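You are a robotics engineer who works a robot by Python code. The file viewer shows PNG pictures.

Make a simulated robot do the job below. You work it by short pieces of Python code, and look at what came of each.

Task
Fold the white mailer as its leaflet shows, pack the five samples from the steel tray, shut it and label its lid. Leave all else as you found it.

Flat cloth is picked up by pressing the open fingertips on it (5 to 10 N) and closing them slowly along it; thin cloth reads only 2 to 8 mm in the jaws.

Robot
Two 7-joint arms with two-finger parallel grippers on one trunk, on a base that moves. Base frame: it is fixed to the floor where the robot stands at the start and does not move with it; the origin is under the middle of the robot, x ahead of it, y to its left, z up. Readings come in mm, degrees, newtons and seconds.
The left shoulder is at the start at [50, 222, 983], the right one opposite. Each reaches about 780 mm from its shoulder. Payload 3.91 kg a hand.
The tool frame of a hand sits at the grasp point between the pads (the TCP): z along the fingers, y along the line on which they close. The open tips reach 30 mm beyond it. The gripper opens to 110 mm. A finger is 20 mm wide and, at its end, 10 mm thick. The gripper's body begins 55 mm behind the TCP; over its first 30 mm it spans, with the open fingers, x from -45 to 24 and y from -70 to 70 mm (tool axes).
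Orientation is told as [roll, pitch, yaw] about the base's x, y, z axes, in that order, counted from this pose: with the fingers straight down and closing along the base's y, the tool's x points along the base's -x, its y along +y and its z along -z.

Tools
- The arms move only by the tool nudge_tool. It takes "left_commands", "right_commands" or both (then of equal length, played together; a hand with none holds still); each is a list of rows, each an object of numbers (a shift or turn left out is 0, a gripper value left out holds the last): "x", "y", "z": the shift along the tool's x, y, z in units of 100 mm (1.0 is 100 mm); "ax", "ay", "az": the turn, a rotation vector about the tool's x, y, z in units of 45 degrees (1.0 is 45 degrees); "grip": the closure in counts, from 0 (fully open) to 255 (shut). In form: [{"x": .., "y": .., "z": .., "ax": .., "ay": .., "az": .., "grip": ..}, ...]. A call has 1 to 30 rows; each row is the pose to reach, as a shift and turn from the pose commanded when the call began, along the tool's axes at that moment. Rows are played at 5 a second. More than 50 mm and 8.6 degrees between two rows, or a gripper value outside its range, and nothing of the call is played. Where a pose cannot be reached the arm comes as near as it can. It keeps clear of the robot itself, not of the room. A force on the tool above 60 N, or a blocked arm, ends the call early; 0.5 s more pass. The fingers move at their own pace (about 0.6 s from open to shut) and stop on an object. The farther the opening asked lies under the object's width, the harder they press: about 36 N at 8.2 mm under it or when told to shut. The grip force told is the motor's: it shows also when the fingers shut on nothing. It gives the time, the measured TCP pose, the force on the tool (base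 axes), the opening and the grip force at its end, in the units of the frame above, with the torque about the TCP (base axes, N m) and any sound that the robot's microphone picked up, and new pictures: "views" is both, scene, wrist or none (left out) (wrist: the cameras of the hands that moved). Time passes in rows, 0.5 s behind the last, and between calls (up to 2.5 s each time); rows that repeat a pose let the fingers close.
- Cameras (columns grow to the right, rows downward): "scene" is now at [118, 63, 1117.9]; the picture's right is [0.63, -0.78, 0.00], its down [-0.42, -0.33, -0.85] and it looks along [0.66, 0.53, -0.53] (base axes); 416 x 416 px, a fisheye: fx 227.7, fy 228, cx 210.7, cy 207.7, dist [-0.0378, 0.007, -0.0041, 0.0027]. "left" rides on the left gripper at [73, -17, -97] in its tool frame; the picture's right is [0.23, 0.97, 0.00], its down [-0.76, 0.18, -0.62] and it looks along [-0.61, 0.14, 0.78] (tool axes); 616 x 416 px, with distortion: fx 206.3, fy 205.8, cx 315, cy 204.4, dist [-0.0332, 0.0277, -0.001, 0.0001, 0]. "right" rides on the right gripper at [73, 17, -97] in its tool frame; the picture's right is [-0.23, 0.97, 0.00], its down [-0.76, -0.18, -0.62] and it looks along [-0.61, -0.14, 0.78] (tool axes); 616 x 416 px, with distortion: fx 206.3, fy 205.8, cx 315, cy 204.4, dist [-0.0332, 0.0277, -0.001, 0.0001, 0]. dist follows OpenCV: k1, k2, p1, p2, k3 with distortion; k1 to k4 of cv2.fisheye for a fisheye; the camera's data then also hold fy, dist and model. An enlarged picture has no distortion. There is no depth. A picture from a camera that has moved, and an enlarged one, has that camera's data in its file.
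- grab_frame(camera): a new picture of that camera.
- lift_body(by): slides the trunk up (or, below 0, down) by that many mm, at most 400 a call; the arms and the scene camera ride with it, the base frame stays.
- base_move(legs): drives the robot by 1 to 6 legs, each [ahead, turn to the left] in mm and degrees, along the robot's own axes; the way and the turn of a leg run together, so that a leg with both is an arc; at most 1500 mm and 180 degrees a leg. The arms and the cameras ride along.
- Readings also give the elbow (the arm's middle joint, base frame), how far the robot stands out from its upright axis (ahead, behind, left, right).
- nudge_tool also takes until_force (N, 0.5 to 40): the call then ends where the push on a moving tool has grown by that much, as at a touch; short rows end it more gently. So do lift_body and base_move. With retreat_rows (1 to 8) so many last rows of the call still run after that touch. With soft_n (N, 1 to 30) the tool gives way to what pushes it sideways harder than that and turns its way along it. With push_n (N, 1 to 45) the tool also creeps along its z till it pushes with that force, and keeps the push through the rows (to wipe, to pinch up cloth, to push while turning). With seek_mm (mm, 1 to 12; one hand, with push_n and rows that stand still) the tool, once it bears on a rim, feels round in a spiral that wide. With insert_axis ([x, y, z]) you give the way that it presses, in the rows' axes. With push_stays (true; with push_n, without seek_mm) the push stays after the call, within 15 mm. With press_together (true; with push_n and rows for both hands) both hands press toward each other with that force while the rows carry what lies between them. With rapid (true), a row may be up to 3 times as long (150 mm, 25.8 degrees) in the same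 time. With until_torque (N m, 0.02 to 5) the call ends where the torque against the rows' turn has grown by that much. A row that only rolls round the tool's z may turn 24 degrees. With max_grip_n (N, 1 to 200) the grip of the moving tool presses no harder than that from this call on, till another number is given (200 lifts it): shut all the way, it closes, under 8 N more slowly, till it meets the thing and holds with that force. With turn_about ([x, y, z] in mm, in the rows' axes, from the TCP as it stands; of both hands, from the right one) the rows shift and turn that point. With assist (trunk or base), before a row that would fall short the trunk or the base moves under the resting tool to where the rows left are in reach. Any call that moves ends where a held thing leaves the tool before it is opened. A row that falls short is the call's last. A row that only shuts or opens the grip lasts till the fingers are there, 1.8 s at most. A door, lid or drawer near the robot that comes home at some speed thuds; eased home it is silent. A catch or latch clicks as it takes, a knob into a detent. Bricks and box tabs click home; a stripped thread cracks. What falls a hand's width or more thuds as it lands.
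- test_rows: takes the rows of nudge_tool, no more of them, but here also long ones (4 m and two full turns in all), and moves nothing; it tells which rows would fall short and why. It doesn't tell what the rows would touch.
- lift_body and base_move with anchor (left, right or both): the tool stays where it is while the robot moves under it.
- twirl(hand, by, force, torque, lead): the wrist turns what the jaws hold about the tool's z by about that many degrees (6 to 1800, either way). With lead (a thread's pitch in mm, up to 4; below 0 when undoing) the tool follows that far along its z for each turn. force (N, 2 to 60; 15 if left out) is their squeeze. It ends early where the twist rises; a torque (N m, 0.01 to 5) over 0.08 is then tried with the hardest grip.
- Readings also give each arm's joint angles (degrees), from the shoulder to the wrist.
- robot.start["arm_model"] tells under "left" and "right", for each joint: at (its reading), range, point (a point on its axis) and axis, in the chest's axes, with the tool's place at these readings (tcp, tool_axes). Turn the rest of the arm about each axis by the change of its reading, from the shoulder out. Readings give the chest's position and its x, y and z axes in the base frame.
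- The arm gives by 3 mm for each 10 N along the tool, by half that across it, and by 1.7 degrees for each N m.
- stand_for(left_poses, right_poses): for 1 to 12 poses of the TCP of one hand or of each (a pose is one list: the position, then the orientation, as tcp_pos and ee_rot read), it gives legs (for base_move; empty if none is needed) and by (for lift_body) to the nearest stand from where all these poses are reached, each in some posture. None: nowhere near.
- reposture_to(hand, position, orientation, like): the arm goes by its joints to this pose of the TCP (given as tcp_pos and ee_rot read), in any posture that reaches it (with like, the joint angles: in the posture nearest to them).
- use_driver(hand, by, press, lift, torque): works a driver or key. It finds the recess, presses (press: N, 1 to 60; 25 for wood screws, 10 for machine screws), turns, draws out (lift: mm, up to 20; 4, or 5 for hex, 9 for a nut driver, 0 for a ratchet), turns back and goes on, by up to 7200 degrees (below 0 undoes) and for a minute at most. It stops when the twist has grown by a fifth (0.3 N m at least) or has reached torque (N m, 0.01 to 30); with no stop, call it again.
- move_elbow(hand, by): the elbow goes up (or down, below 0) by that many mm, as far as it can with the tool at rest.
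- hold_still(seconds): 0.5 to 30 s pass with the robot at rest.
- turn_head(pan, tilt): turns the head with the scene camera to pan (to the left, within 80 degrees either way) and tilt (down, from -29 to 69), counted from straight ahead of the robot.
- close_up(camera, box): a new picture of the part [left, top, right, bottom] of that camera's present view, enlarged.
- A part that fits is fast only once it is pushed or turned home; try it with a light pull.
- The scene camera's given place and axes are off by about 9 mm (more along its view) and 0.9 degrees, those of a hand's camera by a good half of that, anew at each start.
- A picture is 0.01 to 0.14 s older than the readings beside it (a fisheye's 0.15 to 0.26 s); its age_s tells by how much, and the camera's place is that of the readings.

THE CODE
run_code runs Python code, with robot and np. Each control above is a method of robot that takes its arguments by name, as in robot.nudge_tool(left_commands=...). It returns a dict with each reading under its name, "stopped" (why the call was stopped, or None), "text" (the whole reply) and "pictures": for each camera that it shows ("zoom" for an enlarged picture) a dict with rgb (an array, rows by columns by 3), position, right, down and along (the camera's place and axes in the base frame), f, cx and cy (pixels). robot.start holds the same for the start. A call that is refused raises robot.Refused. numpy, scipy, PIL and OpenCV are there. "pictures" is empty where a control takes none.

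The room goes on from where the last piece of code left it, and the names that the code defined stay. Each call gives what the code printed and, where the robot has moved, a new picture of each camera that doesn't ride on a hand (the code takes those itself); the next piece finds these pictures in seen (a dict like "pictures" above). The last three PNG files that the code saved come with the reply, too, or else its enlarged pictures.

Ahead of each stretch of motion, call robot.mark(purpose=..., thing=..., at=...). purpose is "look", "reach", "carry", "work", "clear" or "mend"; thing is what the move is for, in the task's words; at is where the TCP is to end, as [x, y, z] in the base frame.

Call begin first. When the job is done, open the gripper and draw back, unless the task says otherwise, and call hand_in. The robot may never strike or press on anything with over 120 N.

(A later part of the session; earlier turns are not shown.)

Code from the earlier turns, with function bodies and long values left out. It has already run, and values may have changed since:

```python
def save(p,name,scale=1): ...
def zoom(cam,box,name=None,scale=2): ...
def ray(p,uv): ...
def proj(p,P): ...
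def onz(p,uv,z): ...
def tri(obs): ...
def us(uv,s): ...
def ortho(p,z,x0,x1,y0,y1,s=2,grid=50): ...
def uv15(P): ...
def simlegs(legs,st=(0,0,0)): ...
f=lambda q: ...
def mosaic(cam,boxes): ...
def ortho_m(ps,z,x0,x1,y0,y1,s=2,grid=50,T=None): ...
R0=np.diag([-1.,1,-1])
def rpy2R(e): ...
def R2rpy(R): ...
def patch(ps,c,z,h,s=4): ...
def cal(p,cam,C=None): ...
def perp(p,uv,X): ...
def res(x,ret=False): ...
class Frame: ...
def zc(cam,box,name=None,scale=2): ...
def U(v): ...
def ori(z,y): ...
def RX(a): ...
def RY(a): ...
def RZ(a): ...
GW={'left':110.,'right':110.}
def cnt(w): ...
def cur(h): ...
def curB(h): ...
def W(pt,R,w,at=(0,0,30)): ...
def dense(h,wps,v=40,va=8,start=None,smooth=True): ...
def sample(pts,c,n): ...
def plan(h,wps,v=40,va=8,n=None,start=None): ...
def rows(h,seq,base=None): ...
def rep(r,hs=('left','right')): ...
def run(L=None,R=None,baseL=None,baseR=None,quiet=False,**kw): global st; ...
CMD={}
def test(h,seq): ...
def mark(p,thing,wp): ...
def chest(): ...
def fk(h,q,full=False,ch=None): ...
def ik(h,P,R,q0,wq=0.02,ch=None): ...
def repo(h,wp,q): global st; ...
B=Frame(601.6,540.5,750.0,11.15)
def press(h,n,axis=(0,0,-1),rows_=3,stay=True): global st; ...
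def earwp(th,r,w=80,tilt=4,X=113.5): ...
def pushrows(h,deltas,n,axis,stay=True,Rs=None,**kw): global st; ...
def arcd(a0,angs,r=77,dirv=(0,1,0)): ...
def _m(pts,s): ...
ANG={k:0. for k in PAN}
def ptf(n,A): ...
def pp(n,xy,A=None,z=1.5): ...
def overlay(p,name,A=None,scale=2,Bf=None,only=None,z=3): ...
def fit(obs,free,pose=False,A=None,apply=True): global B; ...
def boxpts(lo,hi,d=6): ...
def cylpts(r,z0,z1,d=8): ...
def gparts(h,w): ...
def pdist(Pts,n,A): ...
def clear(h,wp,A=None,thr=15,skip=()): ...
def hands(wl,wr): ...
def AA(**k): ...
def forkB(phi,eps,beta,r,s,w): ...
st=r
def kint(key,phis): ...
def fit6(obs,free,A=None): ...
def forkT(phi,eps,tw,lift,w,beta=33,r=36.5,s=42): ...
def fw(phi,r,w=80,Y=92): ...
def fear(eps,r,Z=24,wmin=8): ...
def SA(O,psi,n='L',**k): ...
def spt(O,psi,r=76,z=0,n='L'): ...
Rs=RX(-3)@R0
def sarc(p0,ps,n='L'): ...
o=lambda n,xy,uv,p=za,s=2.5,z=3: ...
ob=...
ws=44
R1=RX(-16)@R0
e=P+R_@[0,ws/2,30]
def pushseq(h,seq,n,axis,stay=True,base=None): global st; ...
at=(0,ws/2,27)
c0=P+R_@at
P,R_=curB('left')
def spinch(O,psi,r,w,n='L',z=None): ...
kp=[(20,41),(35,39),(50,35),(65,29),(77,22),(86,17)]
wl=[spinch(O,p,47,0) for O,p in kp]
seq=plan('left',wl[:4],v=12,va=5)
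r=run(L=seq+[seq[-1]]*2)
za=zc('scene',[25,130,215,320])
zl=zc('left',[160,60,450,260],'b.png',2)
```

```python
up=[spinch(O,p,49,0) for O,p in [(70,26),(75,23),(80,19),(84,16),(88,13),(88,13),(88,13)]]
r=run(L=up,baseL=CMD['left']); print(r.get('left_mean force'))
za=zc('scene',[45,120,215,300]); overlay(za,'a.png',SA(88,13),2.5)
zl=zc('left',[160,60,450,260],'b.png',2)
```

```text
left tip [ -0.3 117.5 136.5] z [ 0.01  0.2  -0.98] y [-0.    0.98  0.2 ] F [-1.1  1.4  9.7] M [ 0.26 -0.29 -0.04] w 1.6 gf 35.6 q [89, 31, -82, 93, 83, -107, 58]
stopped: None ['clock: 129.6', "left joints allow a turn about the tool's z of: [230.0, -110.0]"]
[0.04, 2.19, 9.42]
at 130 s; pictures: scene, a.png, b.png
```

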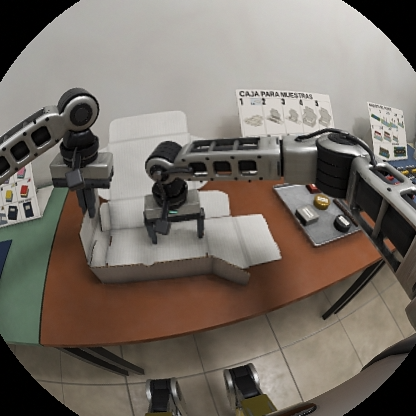

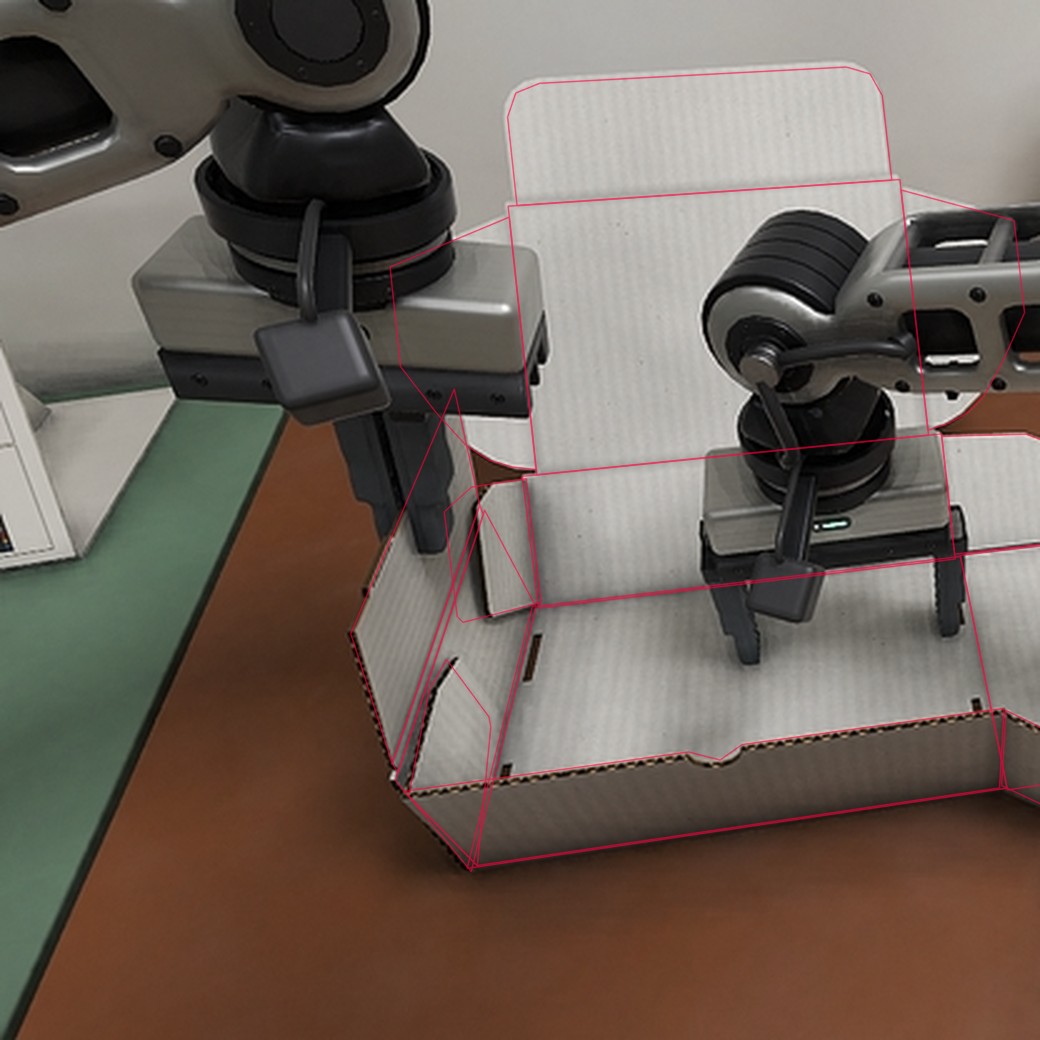

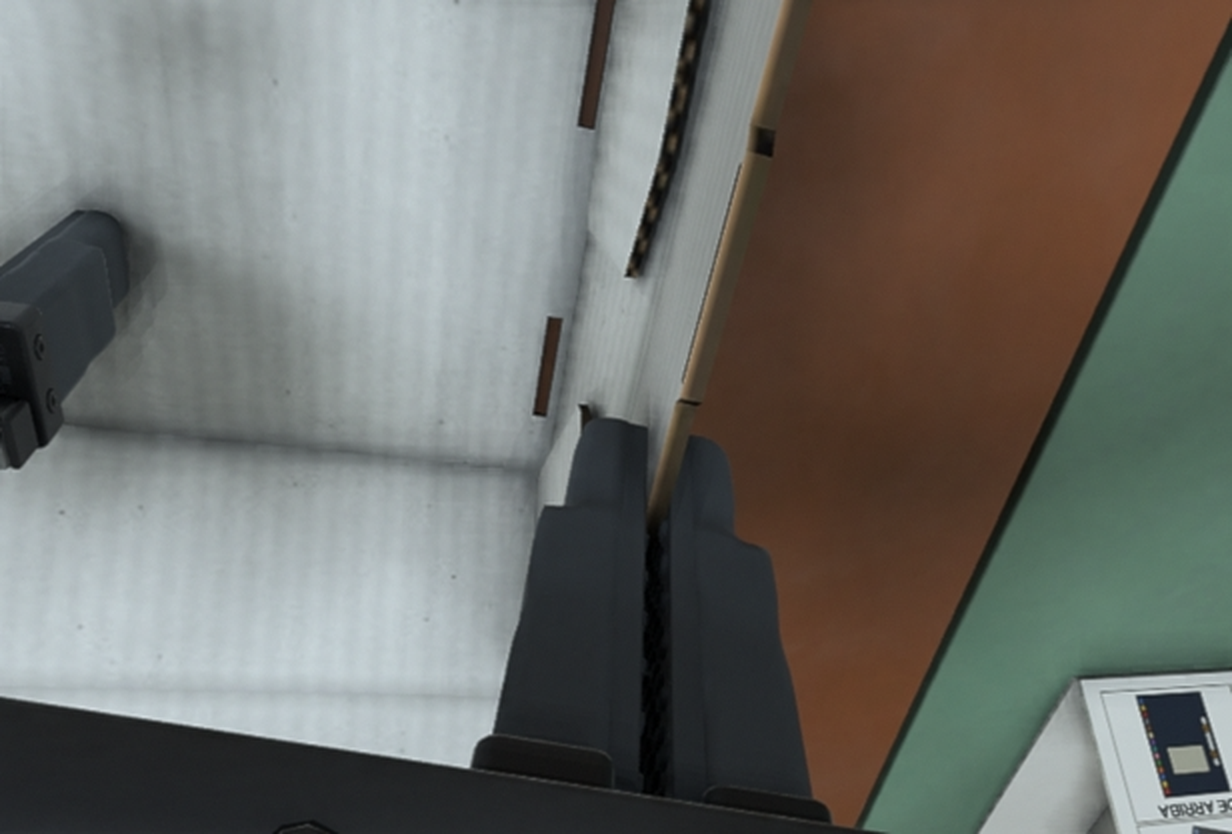

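```python
ANG.update(SA(88,13)); ANG.update(eBL=87,back=50)
RbR=RZ(-14)@RX(40)@R0
P,R_=curB('right')
wr=[(P+[0,-5,45],R_,90),W([70,-170,105],RX(20)@R0,30),W([132,-226,80],RbR,0),W([149,-208,55],RbR,0),W([148,-184,32],RbR,0)]
sA=plan('right',wr,v=30)
for s_ in sA: print(clear('right',s_,thr=9),end='')
pathR=[(15,(112,-174,35)),(35,(88,-168,39)),(60,(70,-156,47)),(90,(60,-135,52)),(120,(60,-110,53)),(138,(68,-95,50)),(150,(78,-87,46)),(160,(88,-80,41))]
print()
for e,p in pathR: print(e,clear('right',W(p,RbR,0),AA(eBR=e,back=55),thr=12),round(hands((*curB('left'),0),W(p,RbR,0))))
test('right',sA+[W(p,RbR,0) for e,p in pathR])
def rpin(phi,w,r=48,s=38,t0=-9,dz=0):
    A=AA(back=phi,eBR=90); return W(pp('eBR',(81.5+s,-123-r),A)+[0,0,dz],RY(-(t0+phi-49))@R0,w),A
for phi in (49,70,88):
    wp,A=rpin(phi,3); print(phi,wp[0].round(),clear('right',wp,A,thr=20,skip=('eBR',)),ik('right',wp[0],wp[1],np.array(st['right_joint angles'])))
```

```text
[][][][][][][][][][][][]
15 ['f+/eBR 0', 'f-/eBR 0'] 220
35 ['f+/eBR 0', 'f-/eBR 0'] 207
60 ['f+/eBR 0', 'f-/eBR 3'] 191
90 ['f+/eBR 1', 'f-/eBR 8'] 168
120 ['f+/eBR 4', 'f-/eBR 9'] 144
138 ['f+/eBR 1', 'f-/eBR 4'] 132
150 ['f+/eBR 0', 'f-/eBR 0'] 128
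160 ['f+/back 8', 'f+/eBR 0', 'f-/back 6', 'f-/eBR 0'] 127
right every row is in reach
49 [  75. -123.   91.] [] (array([  86.7 ,   12.38,  -91.37,   55.7 ,  -84.96,   92.9 , -134.39]), np.float64(0.011211915038158753))
70 [  43. -123.   83.] [] (array([  89.09,   25.02,  -97.27,   90.05, -102.01,   77.99, -110.71]), np.float64(0.004412557461621506))
88 [  20. -123.   67.] ['cam/front 20'] (array([  85.22,   29.35, -100.39,  108.02, -128.43,   76.75,  -91.49]), np.float64(0.012680513000769522))
at 130 s; pictures: scene
```

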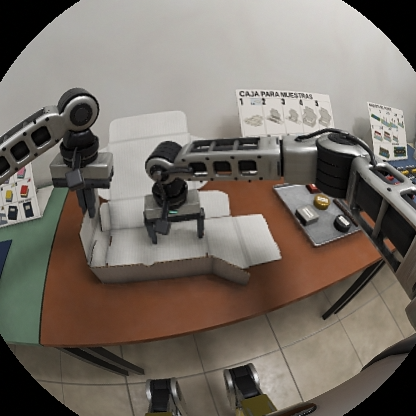

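```python
mark('reach','white mailer, back right ear',wr[-1])
cl=CMD['left']; sl=[(cl[0]+[0,0,-1.0*(i+1)],cl[1],0) for i in range(3)]
r=run(L=sl,R=sA[:6],baseL=cl)
r=run(R=plan('right',wr[2:],v=25))
za=zc('scene',[150,130,300,290]); overlay(za,'a.png',scale=2.5)
zr=zc('right',[120,20,510,290],'b.png',2)
```

```text
left tip [ -0.1 117.9 136.4] z [ 0.01  0.2  -0.98] y [-0.    0.98  0.2 ] F [-3.1  1.4 15.2] M [ 0.34 -0.24  0.03] w 1.6 gf 35.8 q [93, 31, -88, 93, 86, -104, 58]
right tip [  64.4 -161.    85.3] z [ 0.    0.31 -0.95] y [-0.01  0.95  0.31] F [ 0.8 -0.4  0.2] M [ 0.03 -0.01  0.02] w 35.2 gf 0.1 q [84, 35, -85, 80, -82, 77, -134]
stopped: None ['clock: 132.0', "left joints allow a turn about the tool's z of: [230.0, -110.0]", "right joints allow a turn about the tool's z of: [310.0, -30.0]"]
right tip [ 148.8 -184.5   32.7] z [ 0.16  0.62 -0.76] y [0.18 0.74 0.64] F [ 0.3 -0.7  0.8] M [ 0.01 -0.01 -0.01] w 0.1 gf 27.4 q [70, 34, -75, 58, -71, 62, -152]
stopped: None ['clock: 134.0', "right joints allow a turn about the tool's z of: [350.0, -20.0]"]
at 134 s; pictures: scene, a.png, b.png
```

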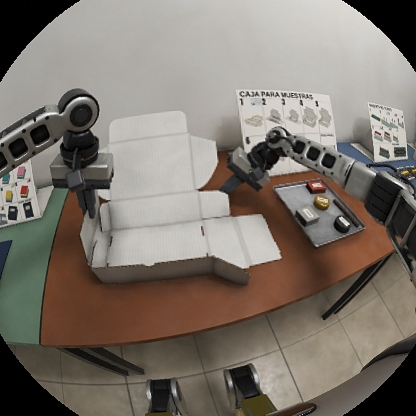

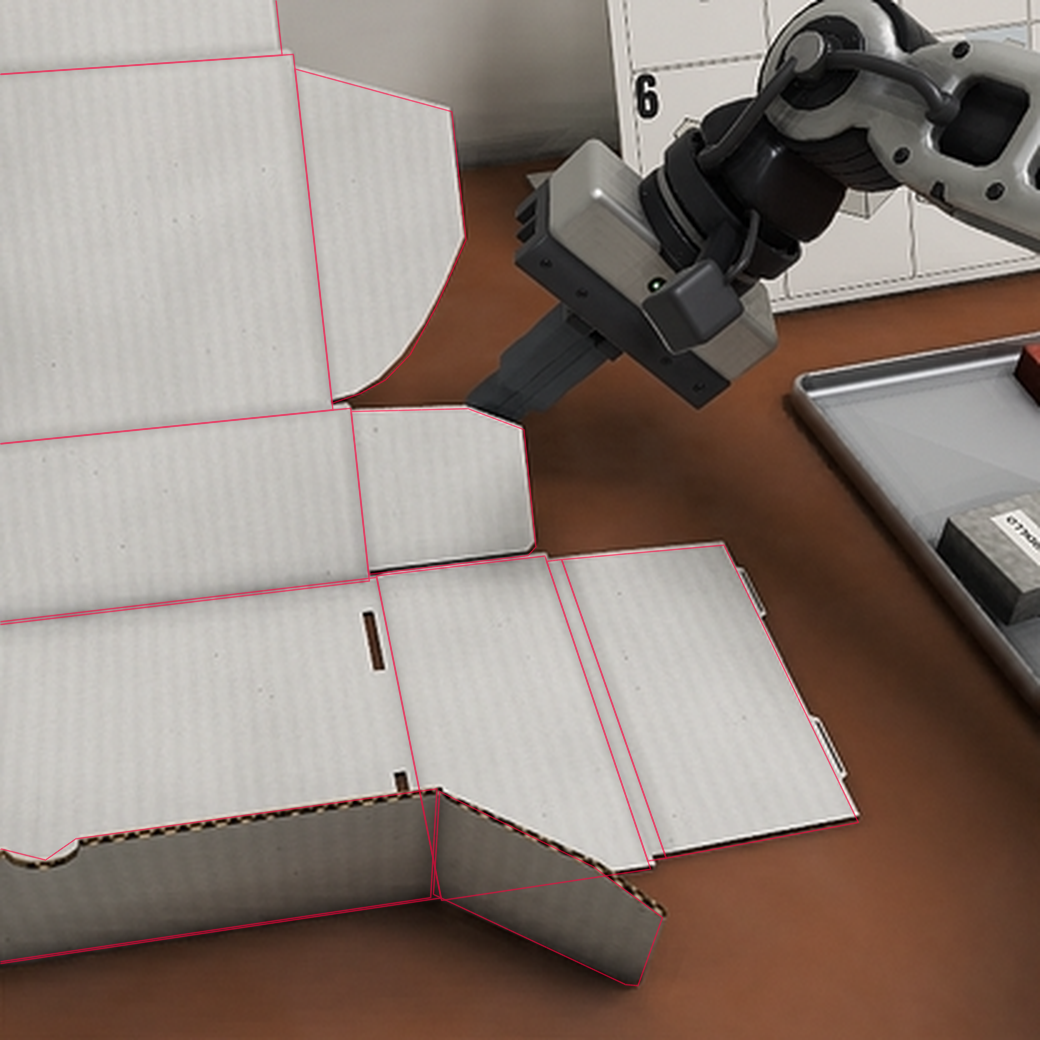

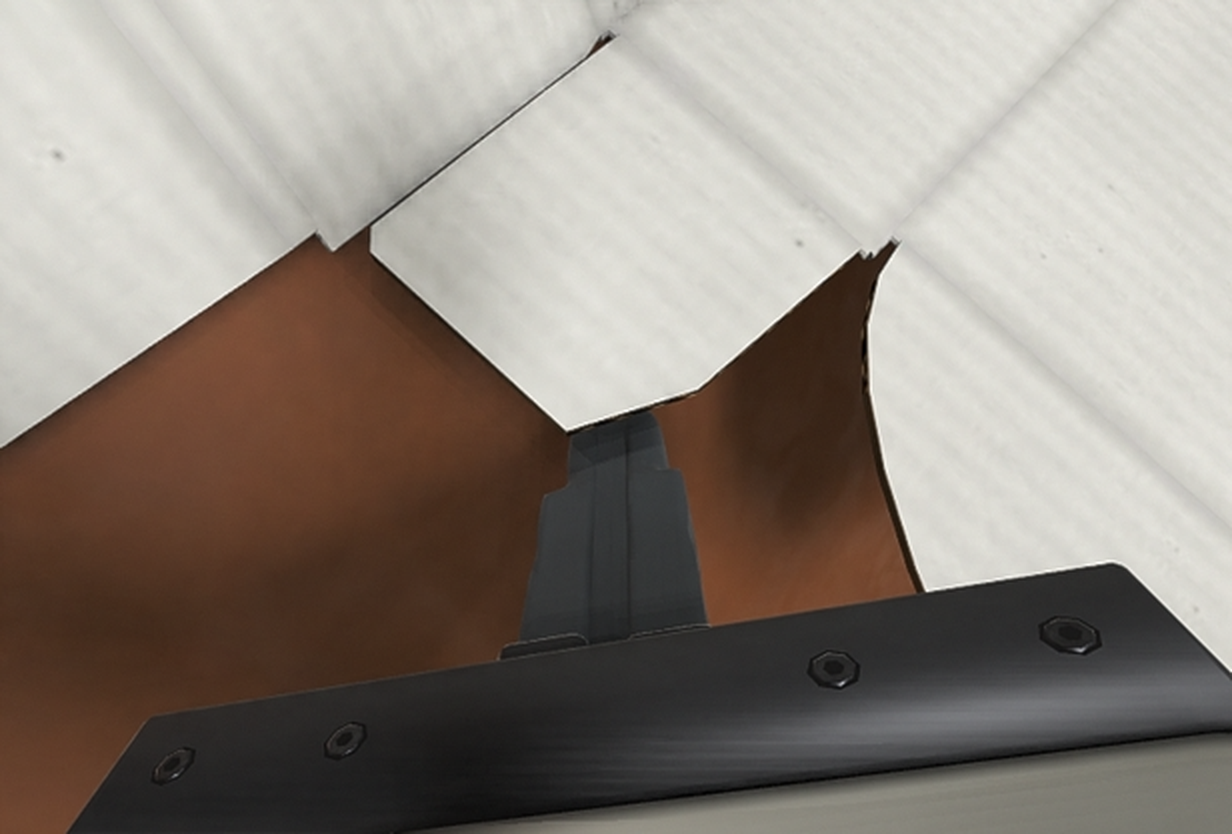

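```python
sB=plan('right',[W(p,RbR,0) for e,p in pathR[:6]],v=12)
mark('work','white mailer, back right ear',W(pathR[-1][1],RbR,0))
r=run(R=sB); rep(r,['left'])
za=zc('scene',[60,100,300,320]); overlay(za,'a.png',AA(eBR=130),2.5)
zr=zc('right',[120,20,510,290],'b.png',2)
```

```text
right tip [ 67.5 -95.7  50.9] z [ 0.15  0.62 -0.77] y [0.19 0.74 0.64] F [ 0.1 -0.6  0.8] M [-0.   -0.01 -0.02] w 0.1 gf 28.1 q [72, 38, -82, 87, -82, 51, -123]
stopped: None ['clock: 137.1', "right joints allow a turn about the tool's z of: [340.0, -40.0]"]
left tip [ -0.  117.9 136.4] z [ 0.01  0.2  -0.98] y [-0.    0.98  0.2 ] F [-1.7  1.8 14.3] M [ 0.4  -0.28 -0.04] w 1.6 gf 36.2 q [93, 31, -88, 93, 87, -104, 58]
stopped: None ['clock: 137.1', "right joints allow a turn about the tool's z of: [340.0, -40.0]"]
at 137 s; pictures: scene, a.png, b.png
```

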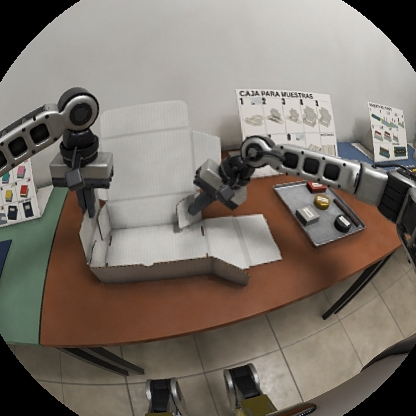

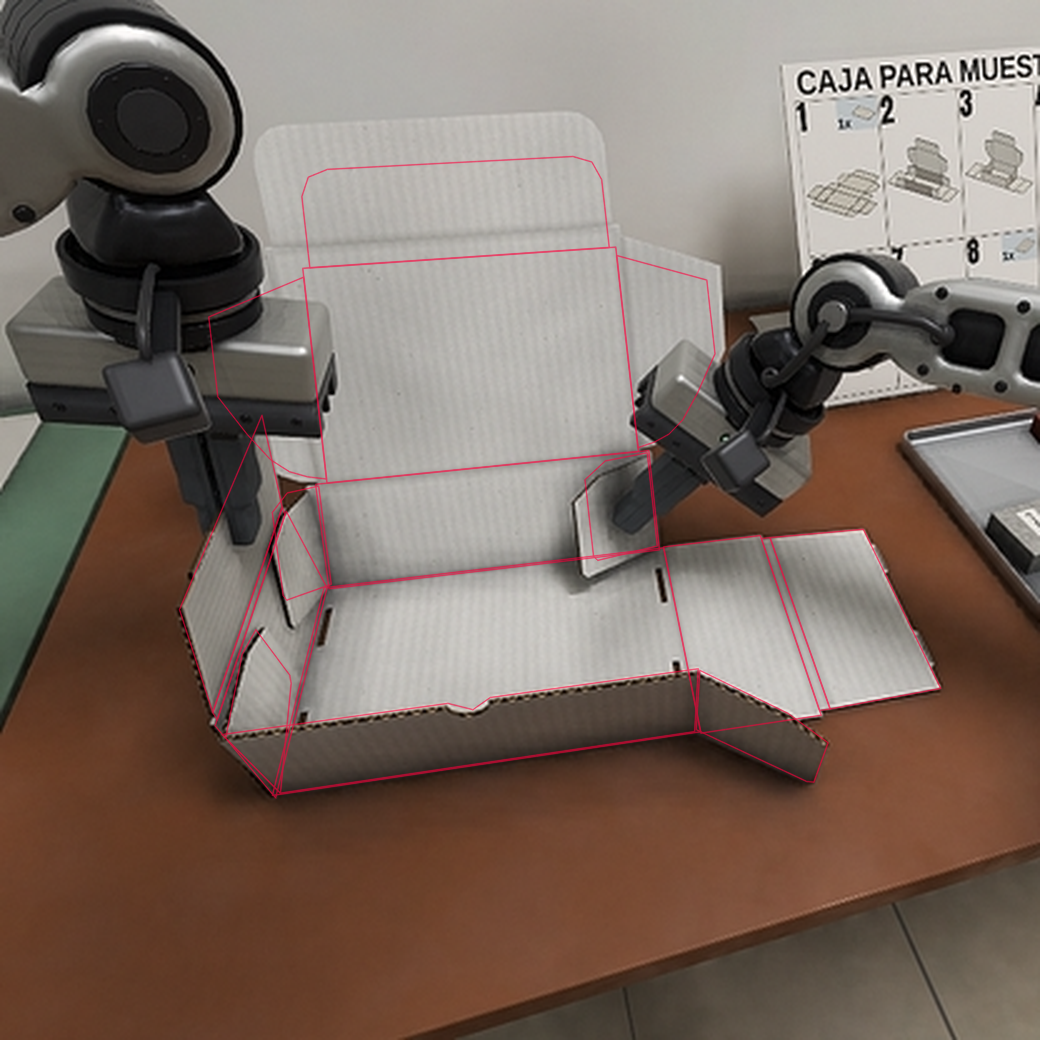

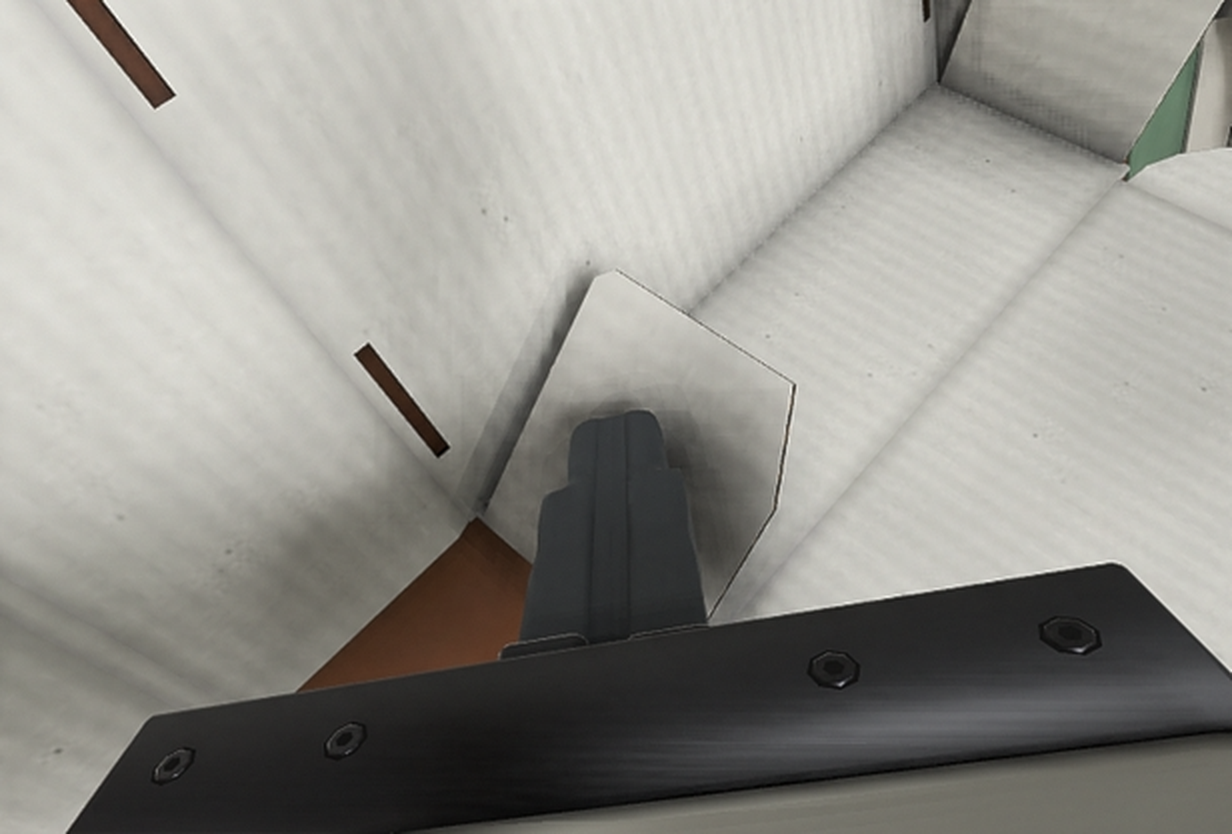

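```python
sB=plan('right',[W(p,RbR,0) for e,p in pathR[6:]],v=9)
r=run(R=sB,baseR=CMD['right'])
wr=[W([62,-104,56],RbR,0),W([54,-146,76],RX(30)@R0,6),W([58,-146,108],RX(14)@R0,40),W([60,-130,108],RY(4)@R0,50)]
sA=plan('right',wr,v=22)
mark('reach','white mailer, back right ear',rpin(55,3)[0])
r=run(R=sA); rep(r,['left'])
za=zc('scene',[60,100,300,320]); overlay(za,'a.png',AA(eBR=82,back=55),2.5)
zr=zc('right',[170,60,470,260],'b.png',2)
```

```text
right tip [ 87.6 -80.4  41. ] z [ 0.15  0.63 -0.77] y [0.19 0.74 0.64] F [-0.5 -0.3  0.4] M [ 0.04 -0.01  0.  ] w 0.1 gf 28.1 q [72, 33, -82, 80, -82, 52, -127]
stopped: None ['clock: 138.4', "right joints allow a turn about the tool's z of: [340.0, -40.0]"]
right tip [  62.1 -129.6  108.9] z [-0.07 -0.01 -1.  ] y [ 0.    1.   -0.01] F [-0.3 -0.4 -1.1] M [0.03 0.03 0.01] w 49.2 gf 0.1 q [92, 18, -92, 69, -84, 92, -127]
stopped: None ['clock: 140.5', "right joints allow a turn about the tool's z of: [300.0, -40.0]"]
left tip [  0.1 117.9 136.4] z [ 0.01  0.2  -0.98] y [-0.    0.98  0.2 ] F [-2.   1.9 13.5] M [ 0.42 -0.23 -0.05] w 1.6 gf 36.2 q [93, 31, -88, 93, 86, -104, 58]
stopped: None ['clock: 140.5', "right joints allow a turn about the tool's z of: [300.0, -40.0]"]
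at 140 s; pictures: scene, a.png, b.png
```

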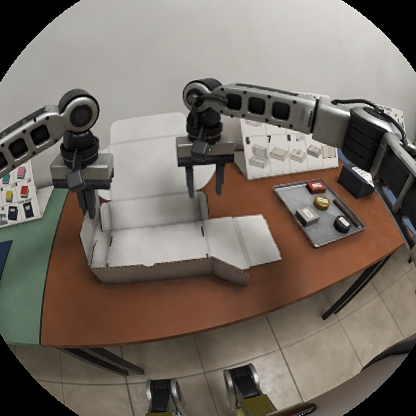

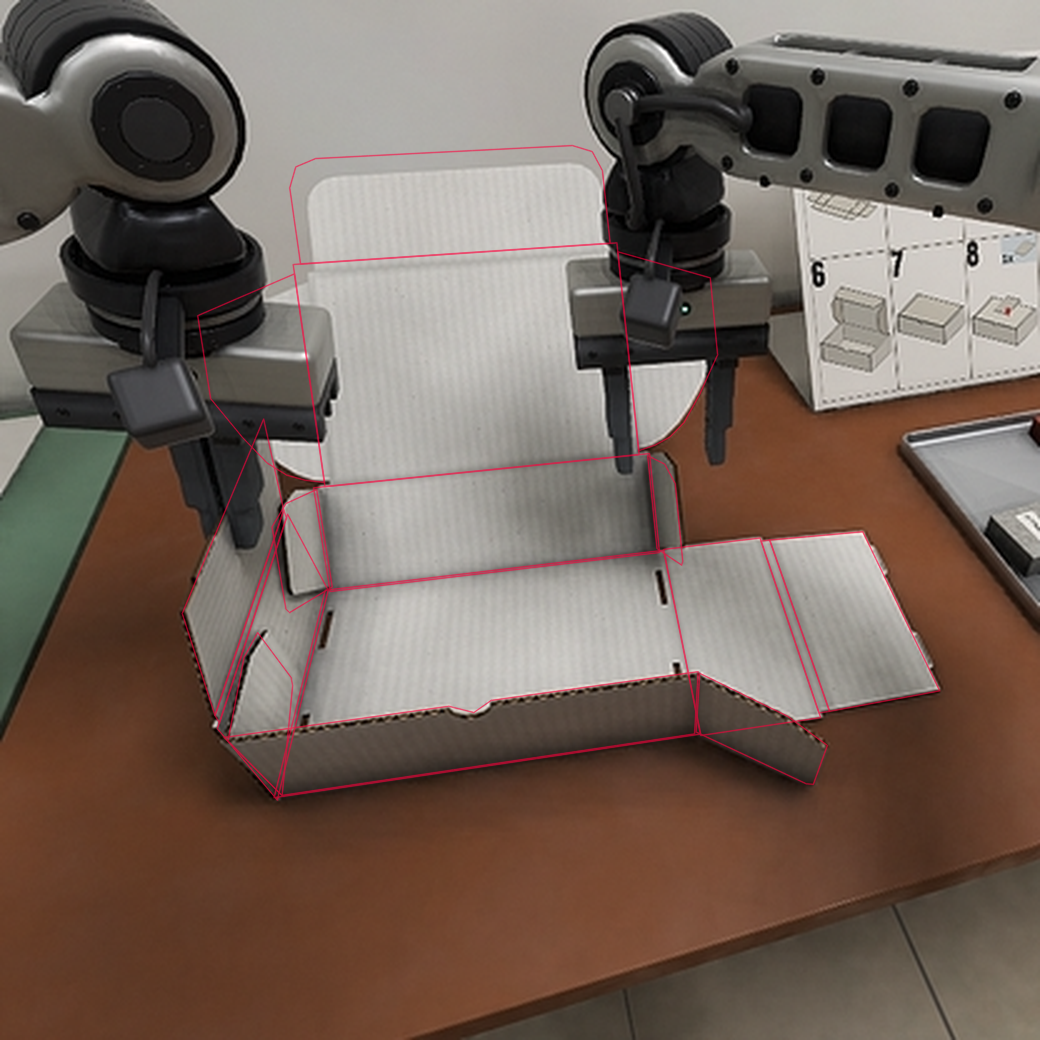

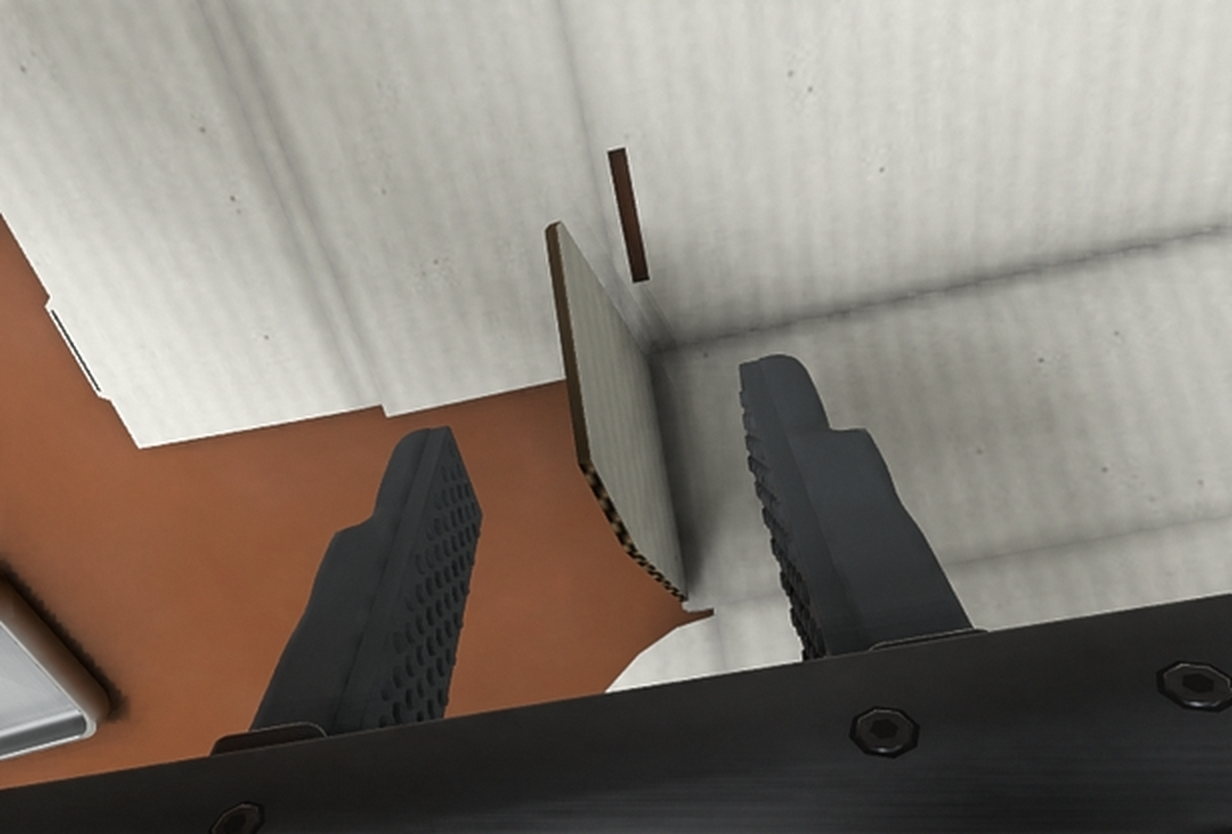

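```python
o=lambda n,xy,uv,p=za,s=2.5,z=1.5:(p,n,xy,z,us(uv,s))
ob=[o('eBR',(141.5,-200),(586,465),zr,2),o('eBR',(88,-200),(551,230),zr,2),o('eBR',(84.5,-196),(682,549)),o('eBL',(84.5,196),(296,595)),o('lid',(317.5,115),(308,266),z=3),o('floor',(43,-119.5),(629,215),zr,2,3),o('floor',(43,-119.5),(661,586),z=3),o('floor',(43,119.5),(326,628),z=3),o('inR',(-76,-287),(940,689),z=3),o('inR',(76,-287),(141,447),zr,2,3)]
fit(ob,['back','eBR','eBL'],pose=True,A=AA(eBR=82))
ph=ANG['back']; Yoff=0
wr=[rpin(ph,40,dz=22)[0],rpin(ph,24)[0],rpin(ph,0)[0]]
wr[0]=(wr[0][0]+[0,-4,0],)+wr[0][1:]; wr[1]=(wr[1][0]+[0,-3,0],)+wr[1][1:]
seq=plan('right',wr,v=14); seq+=[seq[-1]]*2
r=run(R=seq)
up=[rpin(p,0,dz=-np.interp(p,[50,88],[0.5,2]))[0] for p in np.linspace(ph,87,9)[1:]]
mark('work','white mailer, back wall upright',up[-1])
r=run(R=up+[up[-1]]*2); print(r.get('right_mean force')); rep(r,['left'])
za=zc('scene',[60,90,300,320]); overlay(za,'a.png',AA(eBR=90,back=87,lid=0),2.5)
zl=zc('left',[160,60,450,260],'b.png',2)
```

```text
{'back': 48.3, 'eBR': 81.2, 'eBL': 91.4} pose [618.2  543.56] 10.07 res [3.  2.2 0.9 0.7 4.4 1.5 1.1 2.1 1.6 1.1]
right tip [  68.3 -123.1   71.7] z [-0.17  0.   -0.99] y [-0.  1.  0.] F [-3.2 -2.9 21.6] M [-0.23  0.18 -0.05] w 1.8 gf 36.2 q [88, 12, -93, 54, -83, 94, -136]
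stopped: None ['clock: 142.0', "right joints allow a turn about the tool's z of: [310.0, -30.0]"]
right tip [  36.2 -120.    41.7] z [ 0.51  0.   -0.86] y [0. 1. 0.] F [-10.8  -2.1  24. ] M [-0.2  -0.61 -0.14] w 1.8 gf 36.4 q [88, 28, -104, 107, -128, 74, -89]
stopped: None ['clock: 144.1', "right joints allow a turn about the tool's z of: [300.0, -100.0]"]
[-10.43, -3.4, 23.67]
left tip [ -5.1 119.7 134.7] z [-0.    0.2  -0.98] y [-0.03  0.98  0.2 ] F [ 1.2  1.1 12. ] M [0.3  0.04 0.74] w 2.2 gf 35.8 q [93, 31, -88, 92, 87, -104, 59]
stopped: None ['clock: 144.1', "right joints allow a turn about the tool's z of: [300.0, -100.0]"]
at 144 s; pictures: scene, a.png, b.png
```

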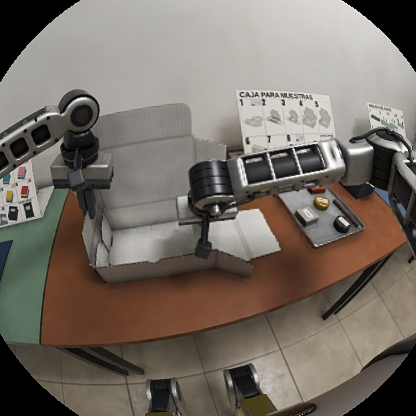

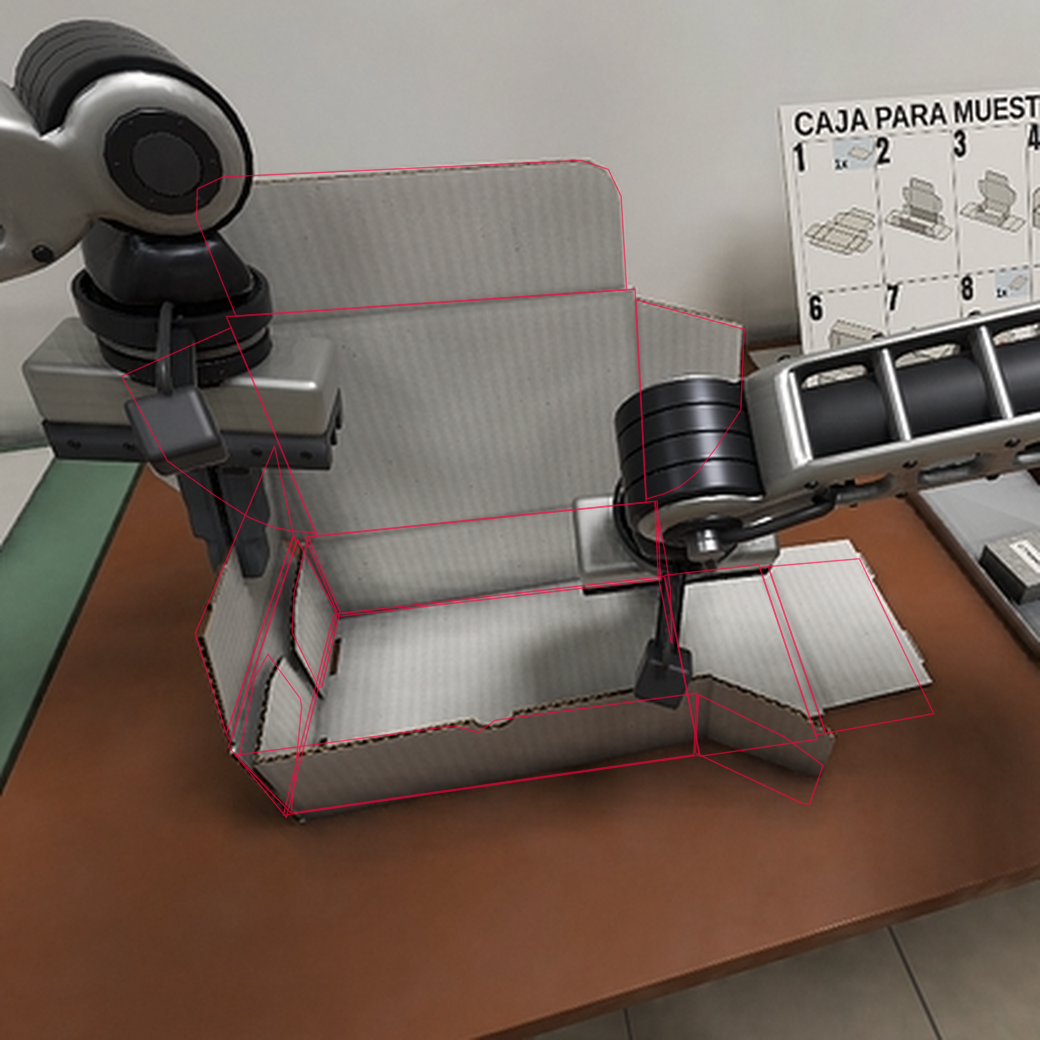

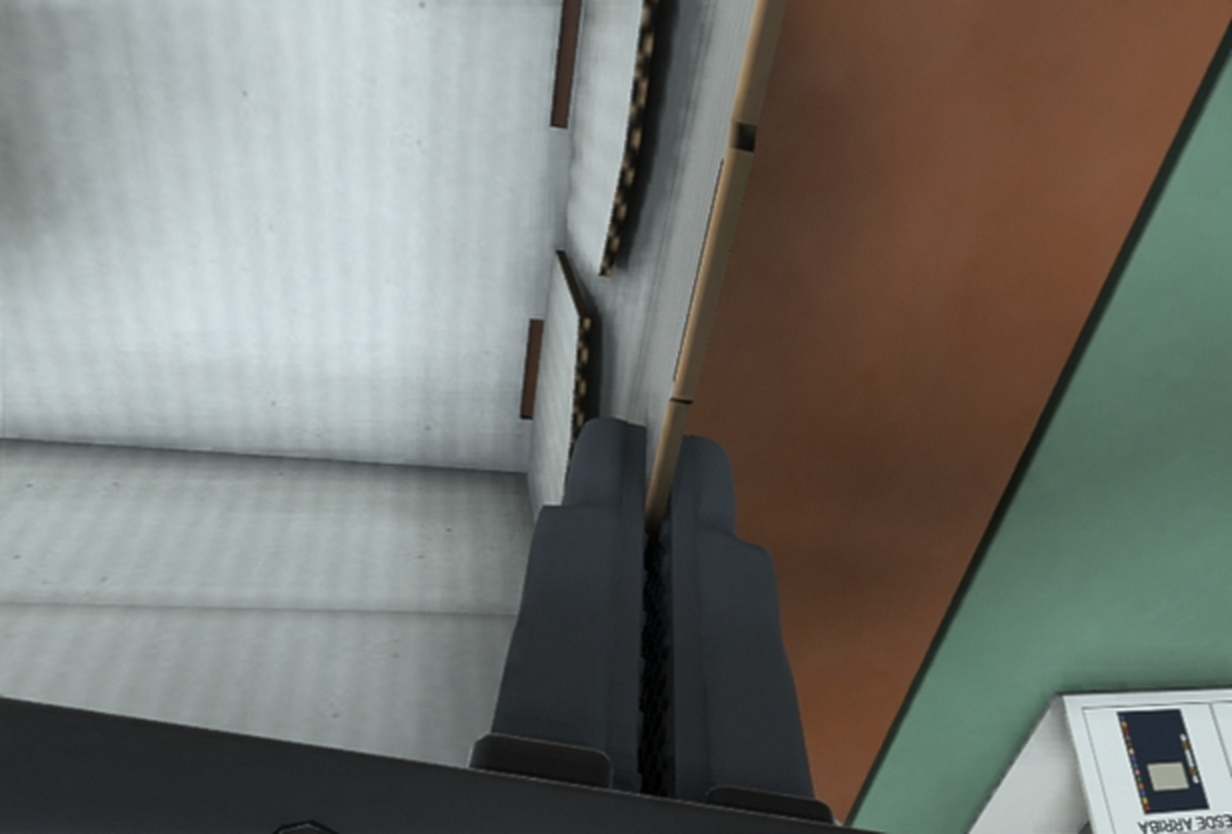

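```python
zb=zc('scene',[70,200,290,300],'a.png',2.5)
zc2=zc('scene',[75,205,145,290],'b.png',2.5)
zr=zc('right',[170,60,470,260],'c.png',2)
```

```text
at 144 s; pictures: a.png, b.png, c.png
```

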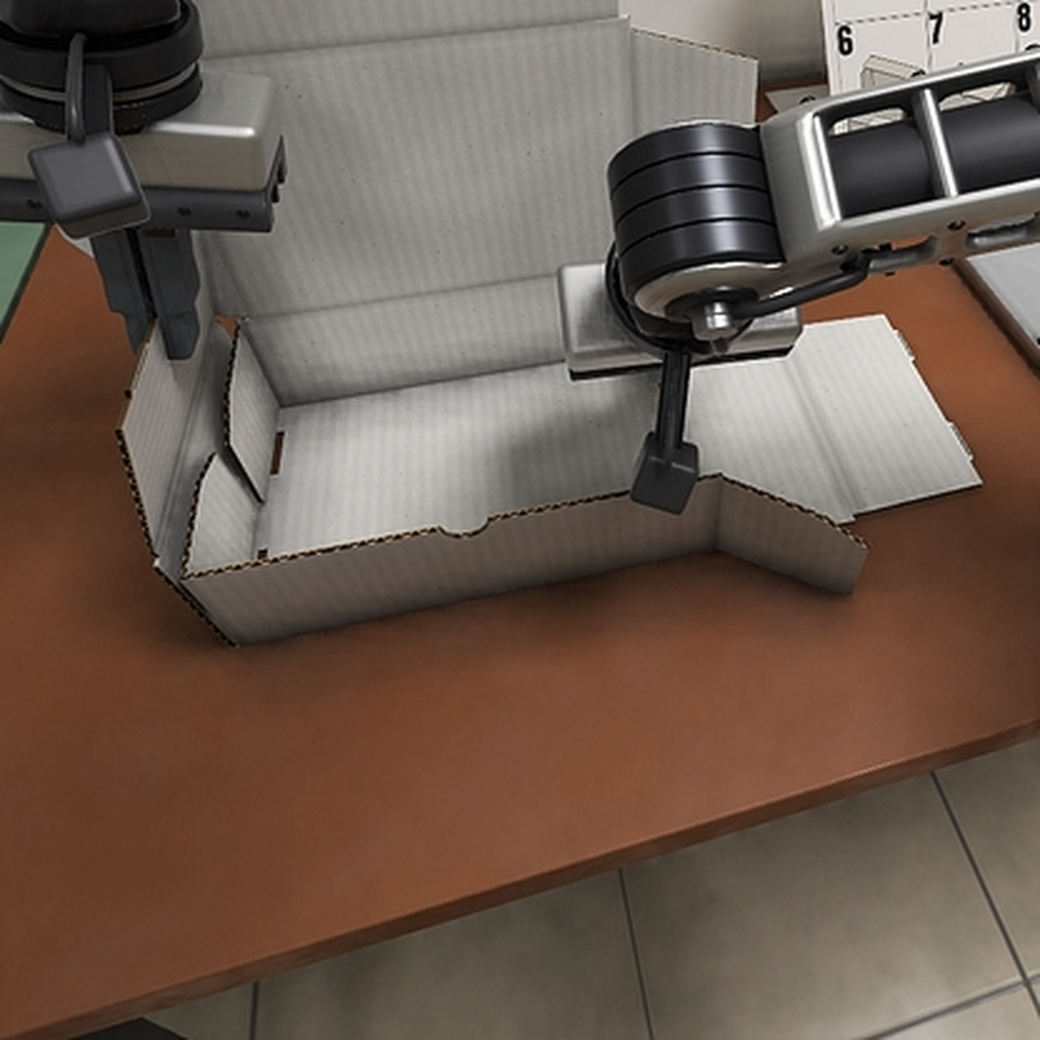

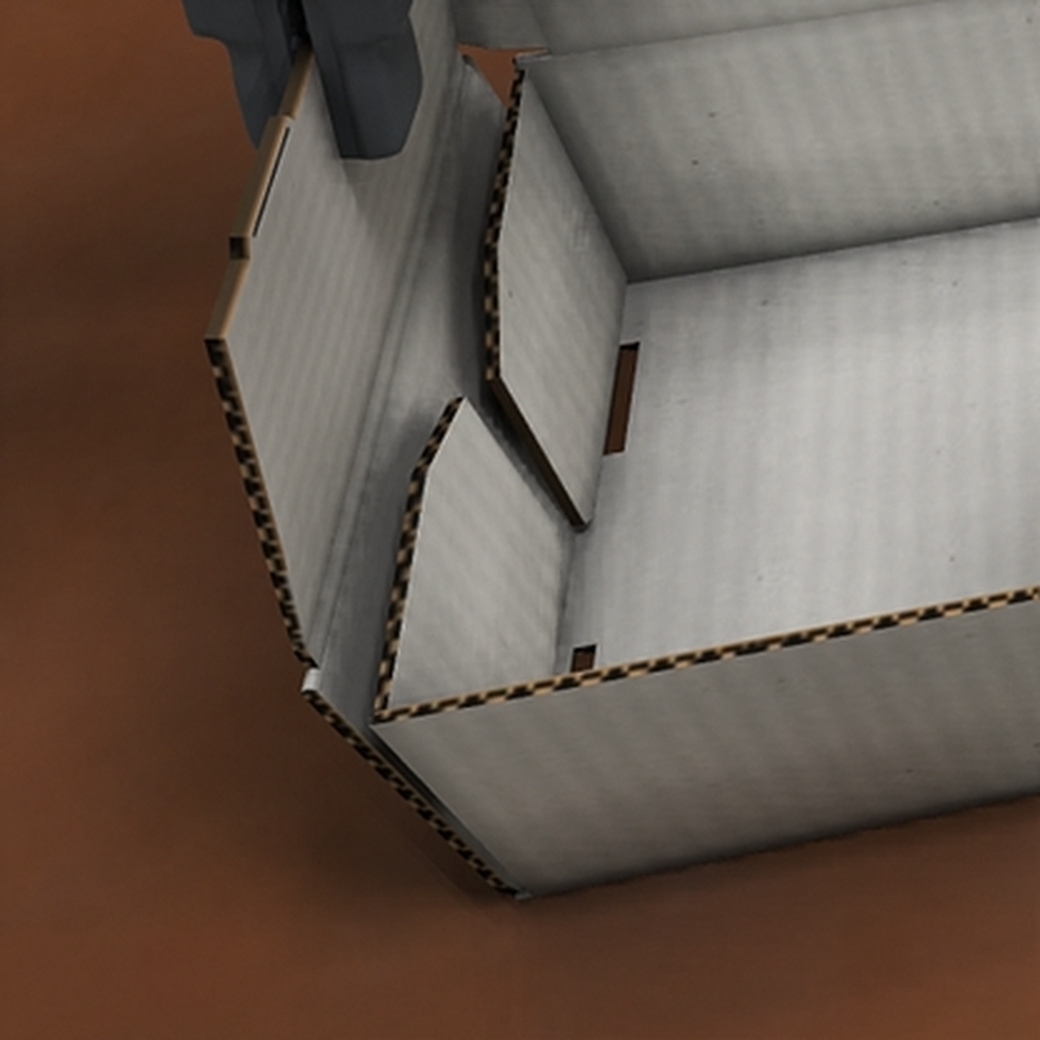

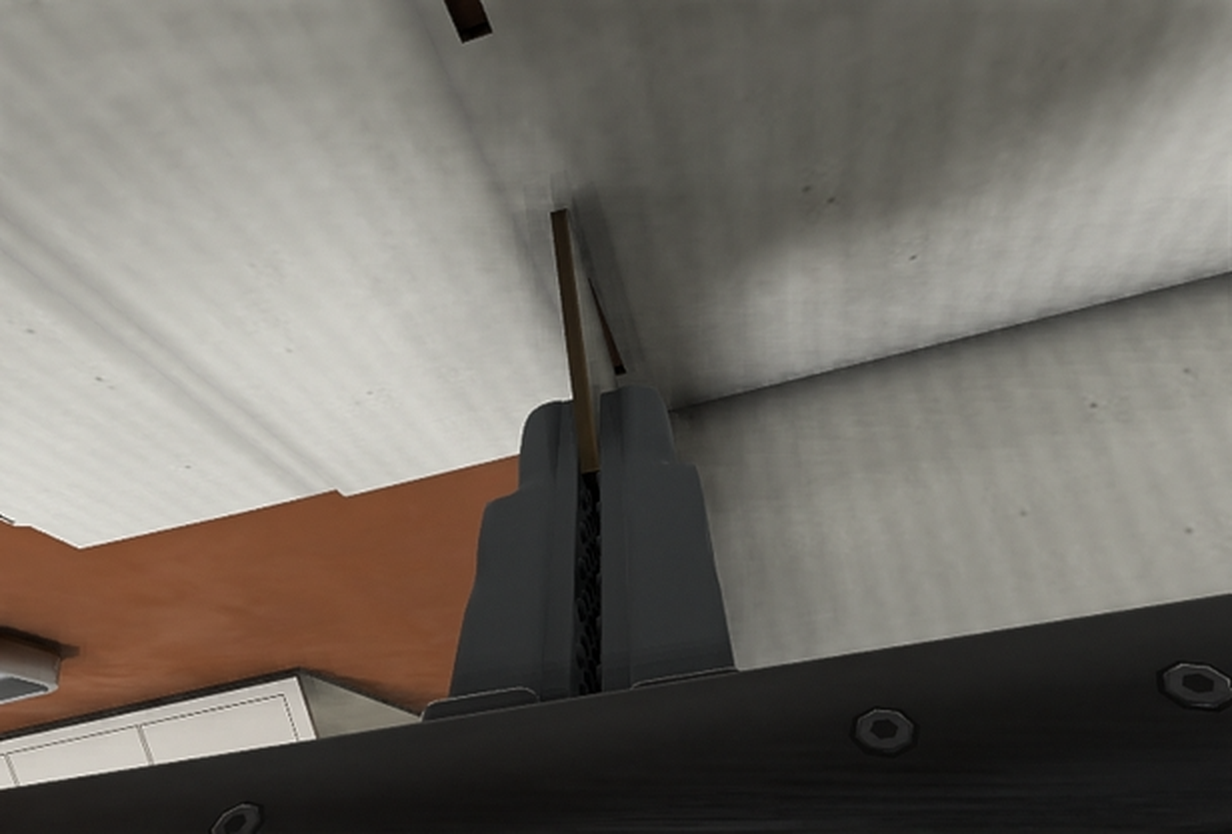

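```python
o=lambda n,xy,uv,p=zb,s=2.5,z=3:(p,n,xy,z,us(uv,s))
ob=[o('inR',(-76,-287),(983,485)),o('inR',(76,-287),(885,313)),o('inR',(76,-287),(79,547),zr,2),o('floor',(60,119.5),(630,345),zc2),o('floor',(-26.5,119.5),(585,648),zc2),o('floor',(-26.5,-119.5),(477,37),zr,2),o('floor',(60,119.5),(527,417),zl,2),
o('front',(-81.5,-123),(717,548),z=0),o('front',(-159,123),(374,722),zc2,z=0),o('front',(-159,-123),(721,475),z=1.5),o('back',(159,123),(519,61),zc2,z=1.5),o('lid',(317.5,-115),(628,18)),o('wR',(287,-183),(758,60)),
o('outL',(-82.5,204),(304,692),zc2,z=0),o('inL',(-76,287),(214,340),zc2,z=1.5),o('eBL',(141.5,200),(493,378),zc2,z=1.5),o('eFL',(-141.5,200),(458,399),zc2,z=1.5)]
fit(ob,['back','lid','front','outL','inL','eBL','eFL'],pose=True,A=AA(back=87,lid=0))
a,b,Rr,tt=fit6(ob,['back','lid','front','outL','inL','eBL','eFL'])
rep(st)
```

```text
{'back': 91.9, 'lid': -2.9, 'front': 83.8, 'outL': 84.0, 'inL': 11.0, 'eBL': 89.2, 'eFL': 88.4} pose [623.22 539.21] 13.96 res [0.9 0.7 0.8 1.  0.8 1.3 0.5 1.3 0.4 0.9 0.1 1.  0.7 0.3 0.3 0.  0. ]
{'back': 91.8, 'lid': -2.3, 'front': 83.6, 'outL': 84.2, 'inL': 11.0, 'eBL': 89.3, 'eFL': 88.7} shift [-0.16  0.04  0.15] rot [-0.18  0.15 -0.08] res [1.3 0.4 0.4 0.8 0.8 1.3 0.4 1.2 0.3 0.7 0.2 0.6 0.9 0.1 0.1 0.1 0. ]
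left tip [ -0.8 125.2 134.7] z [ 0.01  0.2  -0.98] y [0.04 0.98 0.2 ] F [ 1.3  1.  12. ] M [0.3  0.02 0.74] w 2.2 gf 35.8 q [93, 31, -88, 92, 87, -104, 59]
right tip [  24.2 -116.8   41.7] z [ 0.51 -0.03 -0.86] y [0.07 1.   0.  ] F [-11.   -1.4  24. ] M [-0.24 -0.6  -0.14] w 1.8 gf 36.4 q [88, 28, -104, 107, -128, 74, -89]
stopped: None ['clock: 144.1', "right joints allow a turn about the tool's z of: [300.0, -100.0]"]
at 144 s; pictures: none, as the robot has not moved
```

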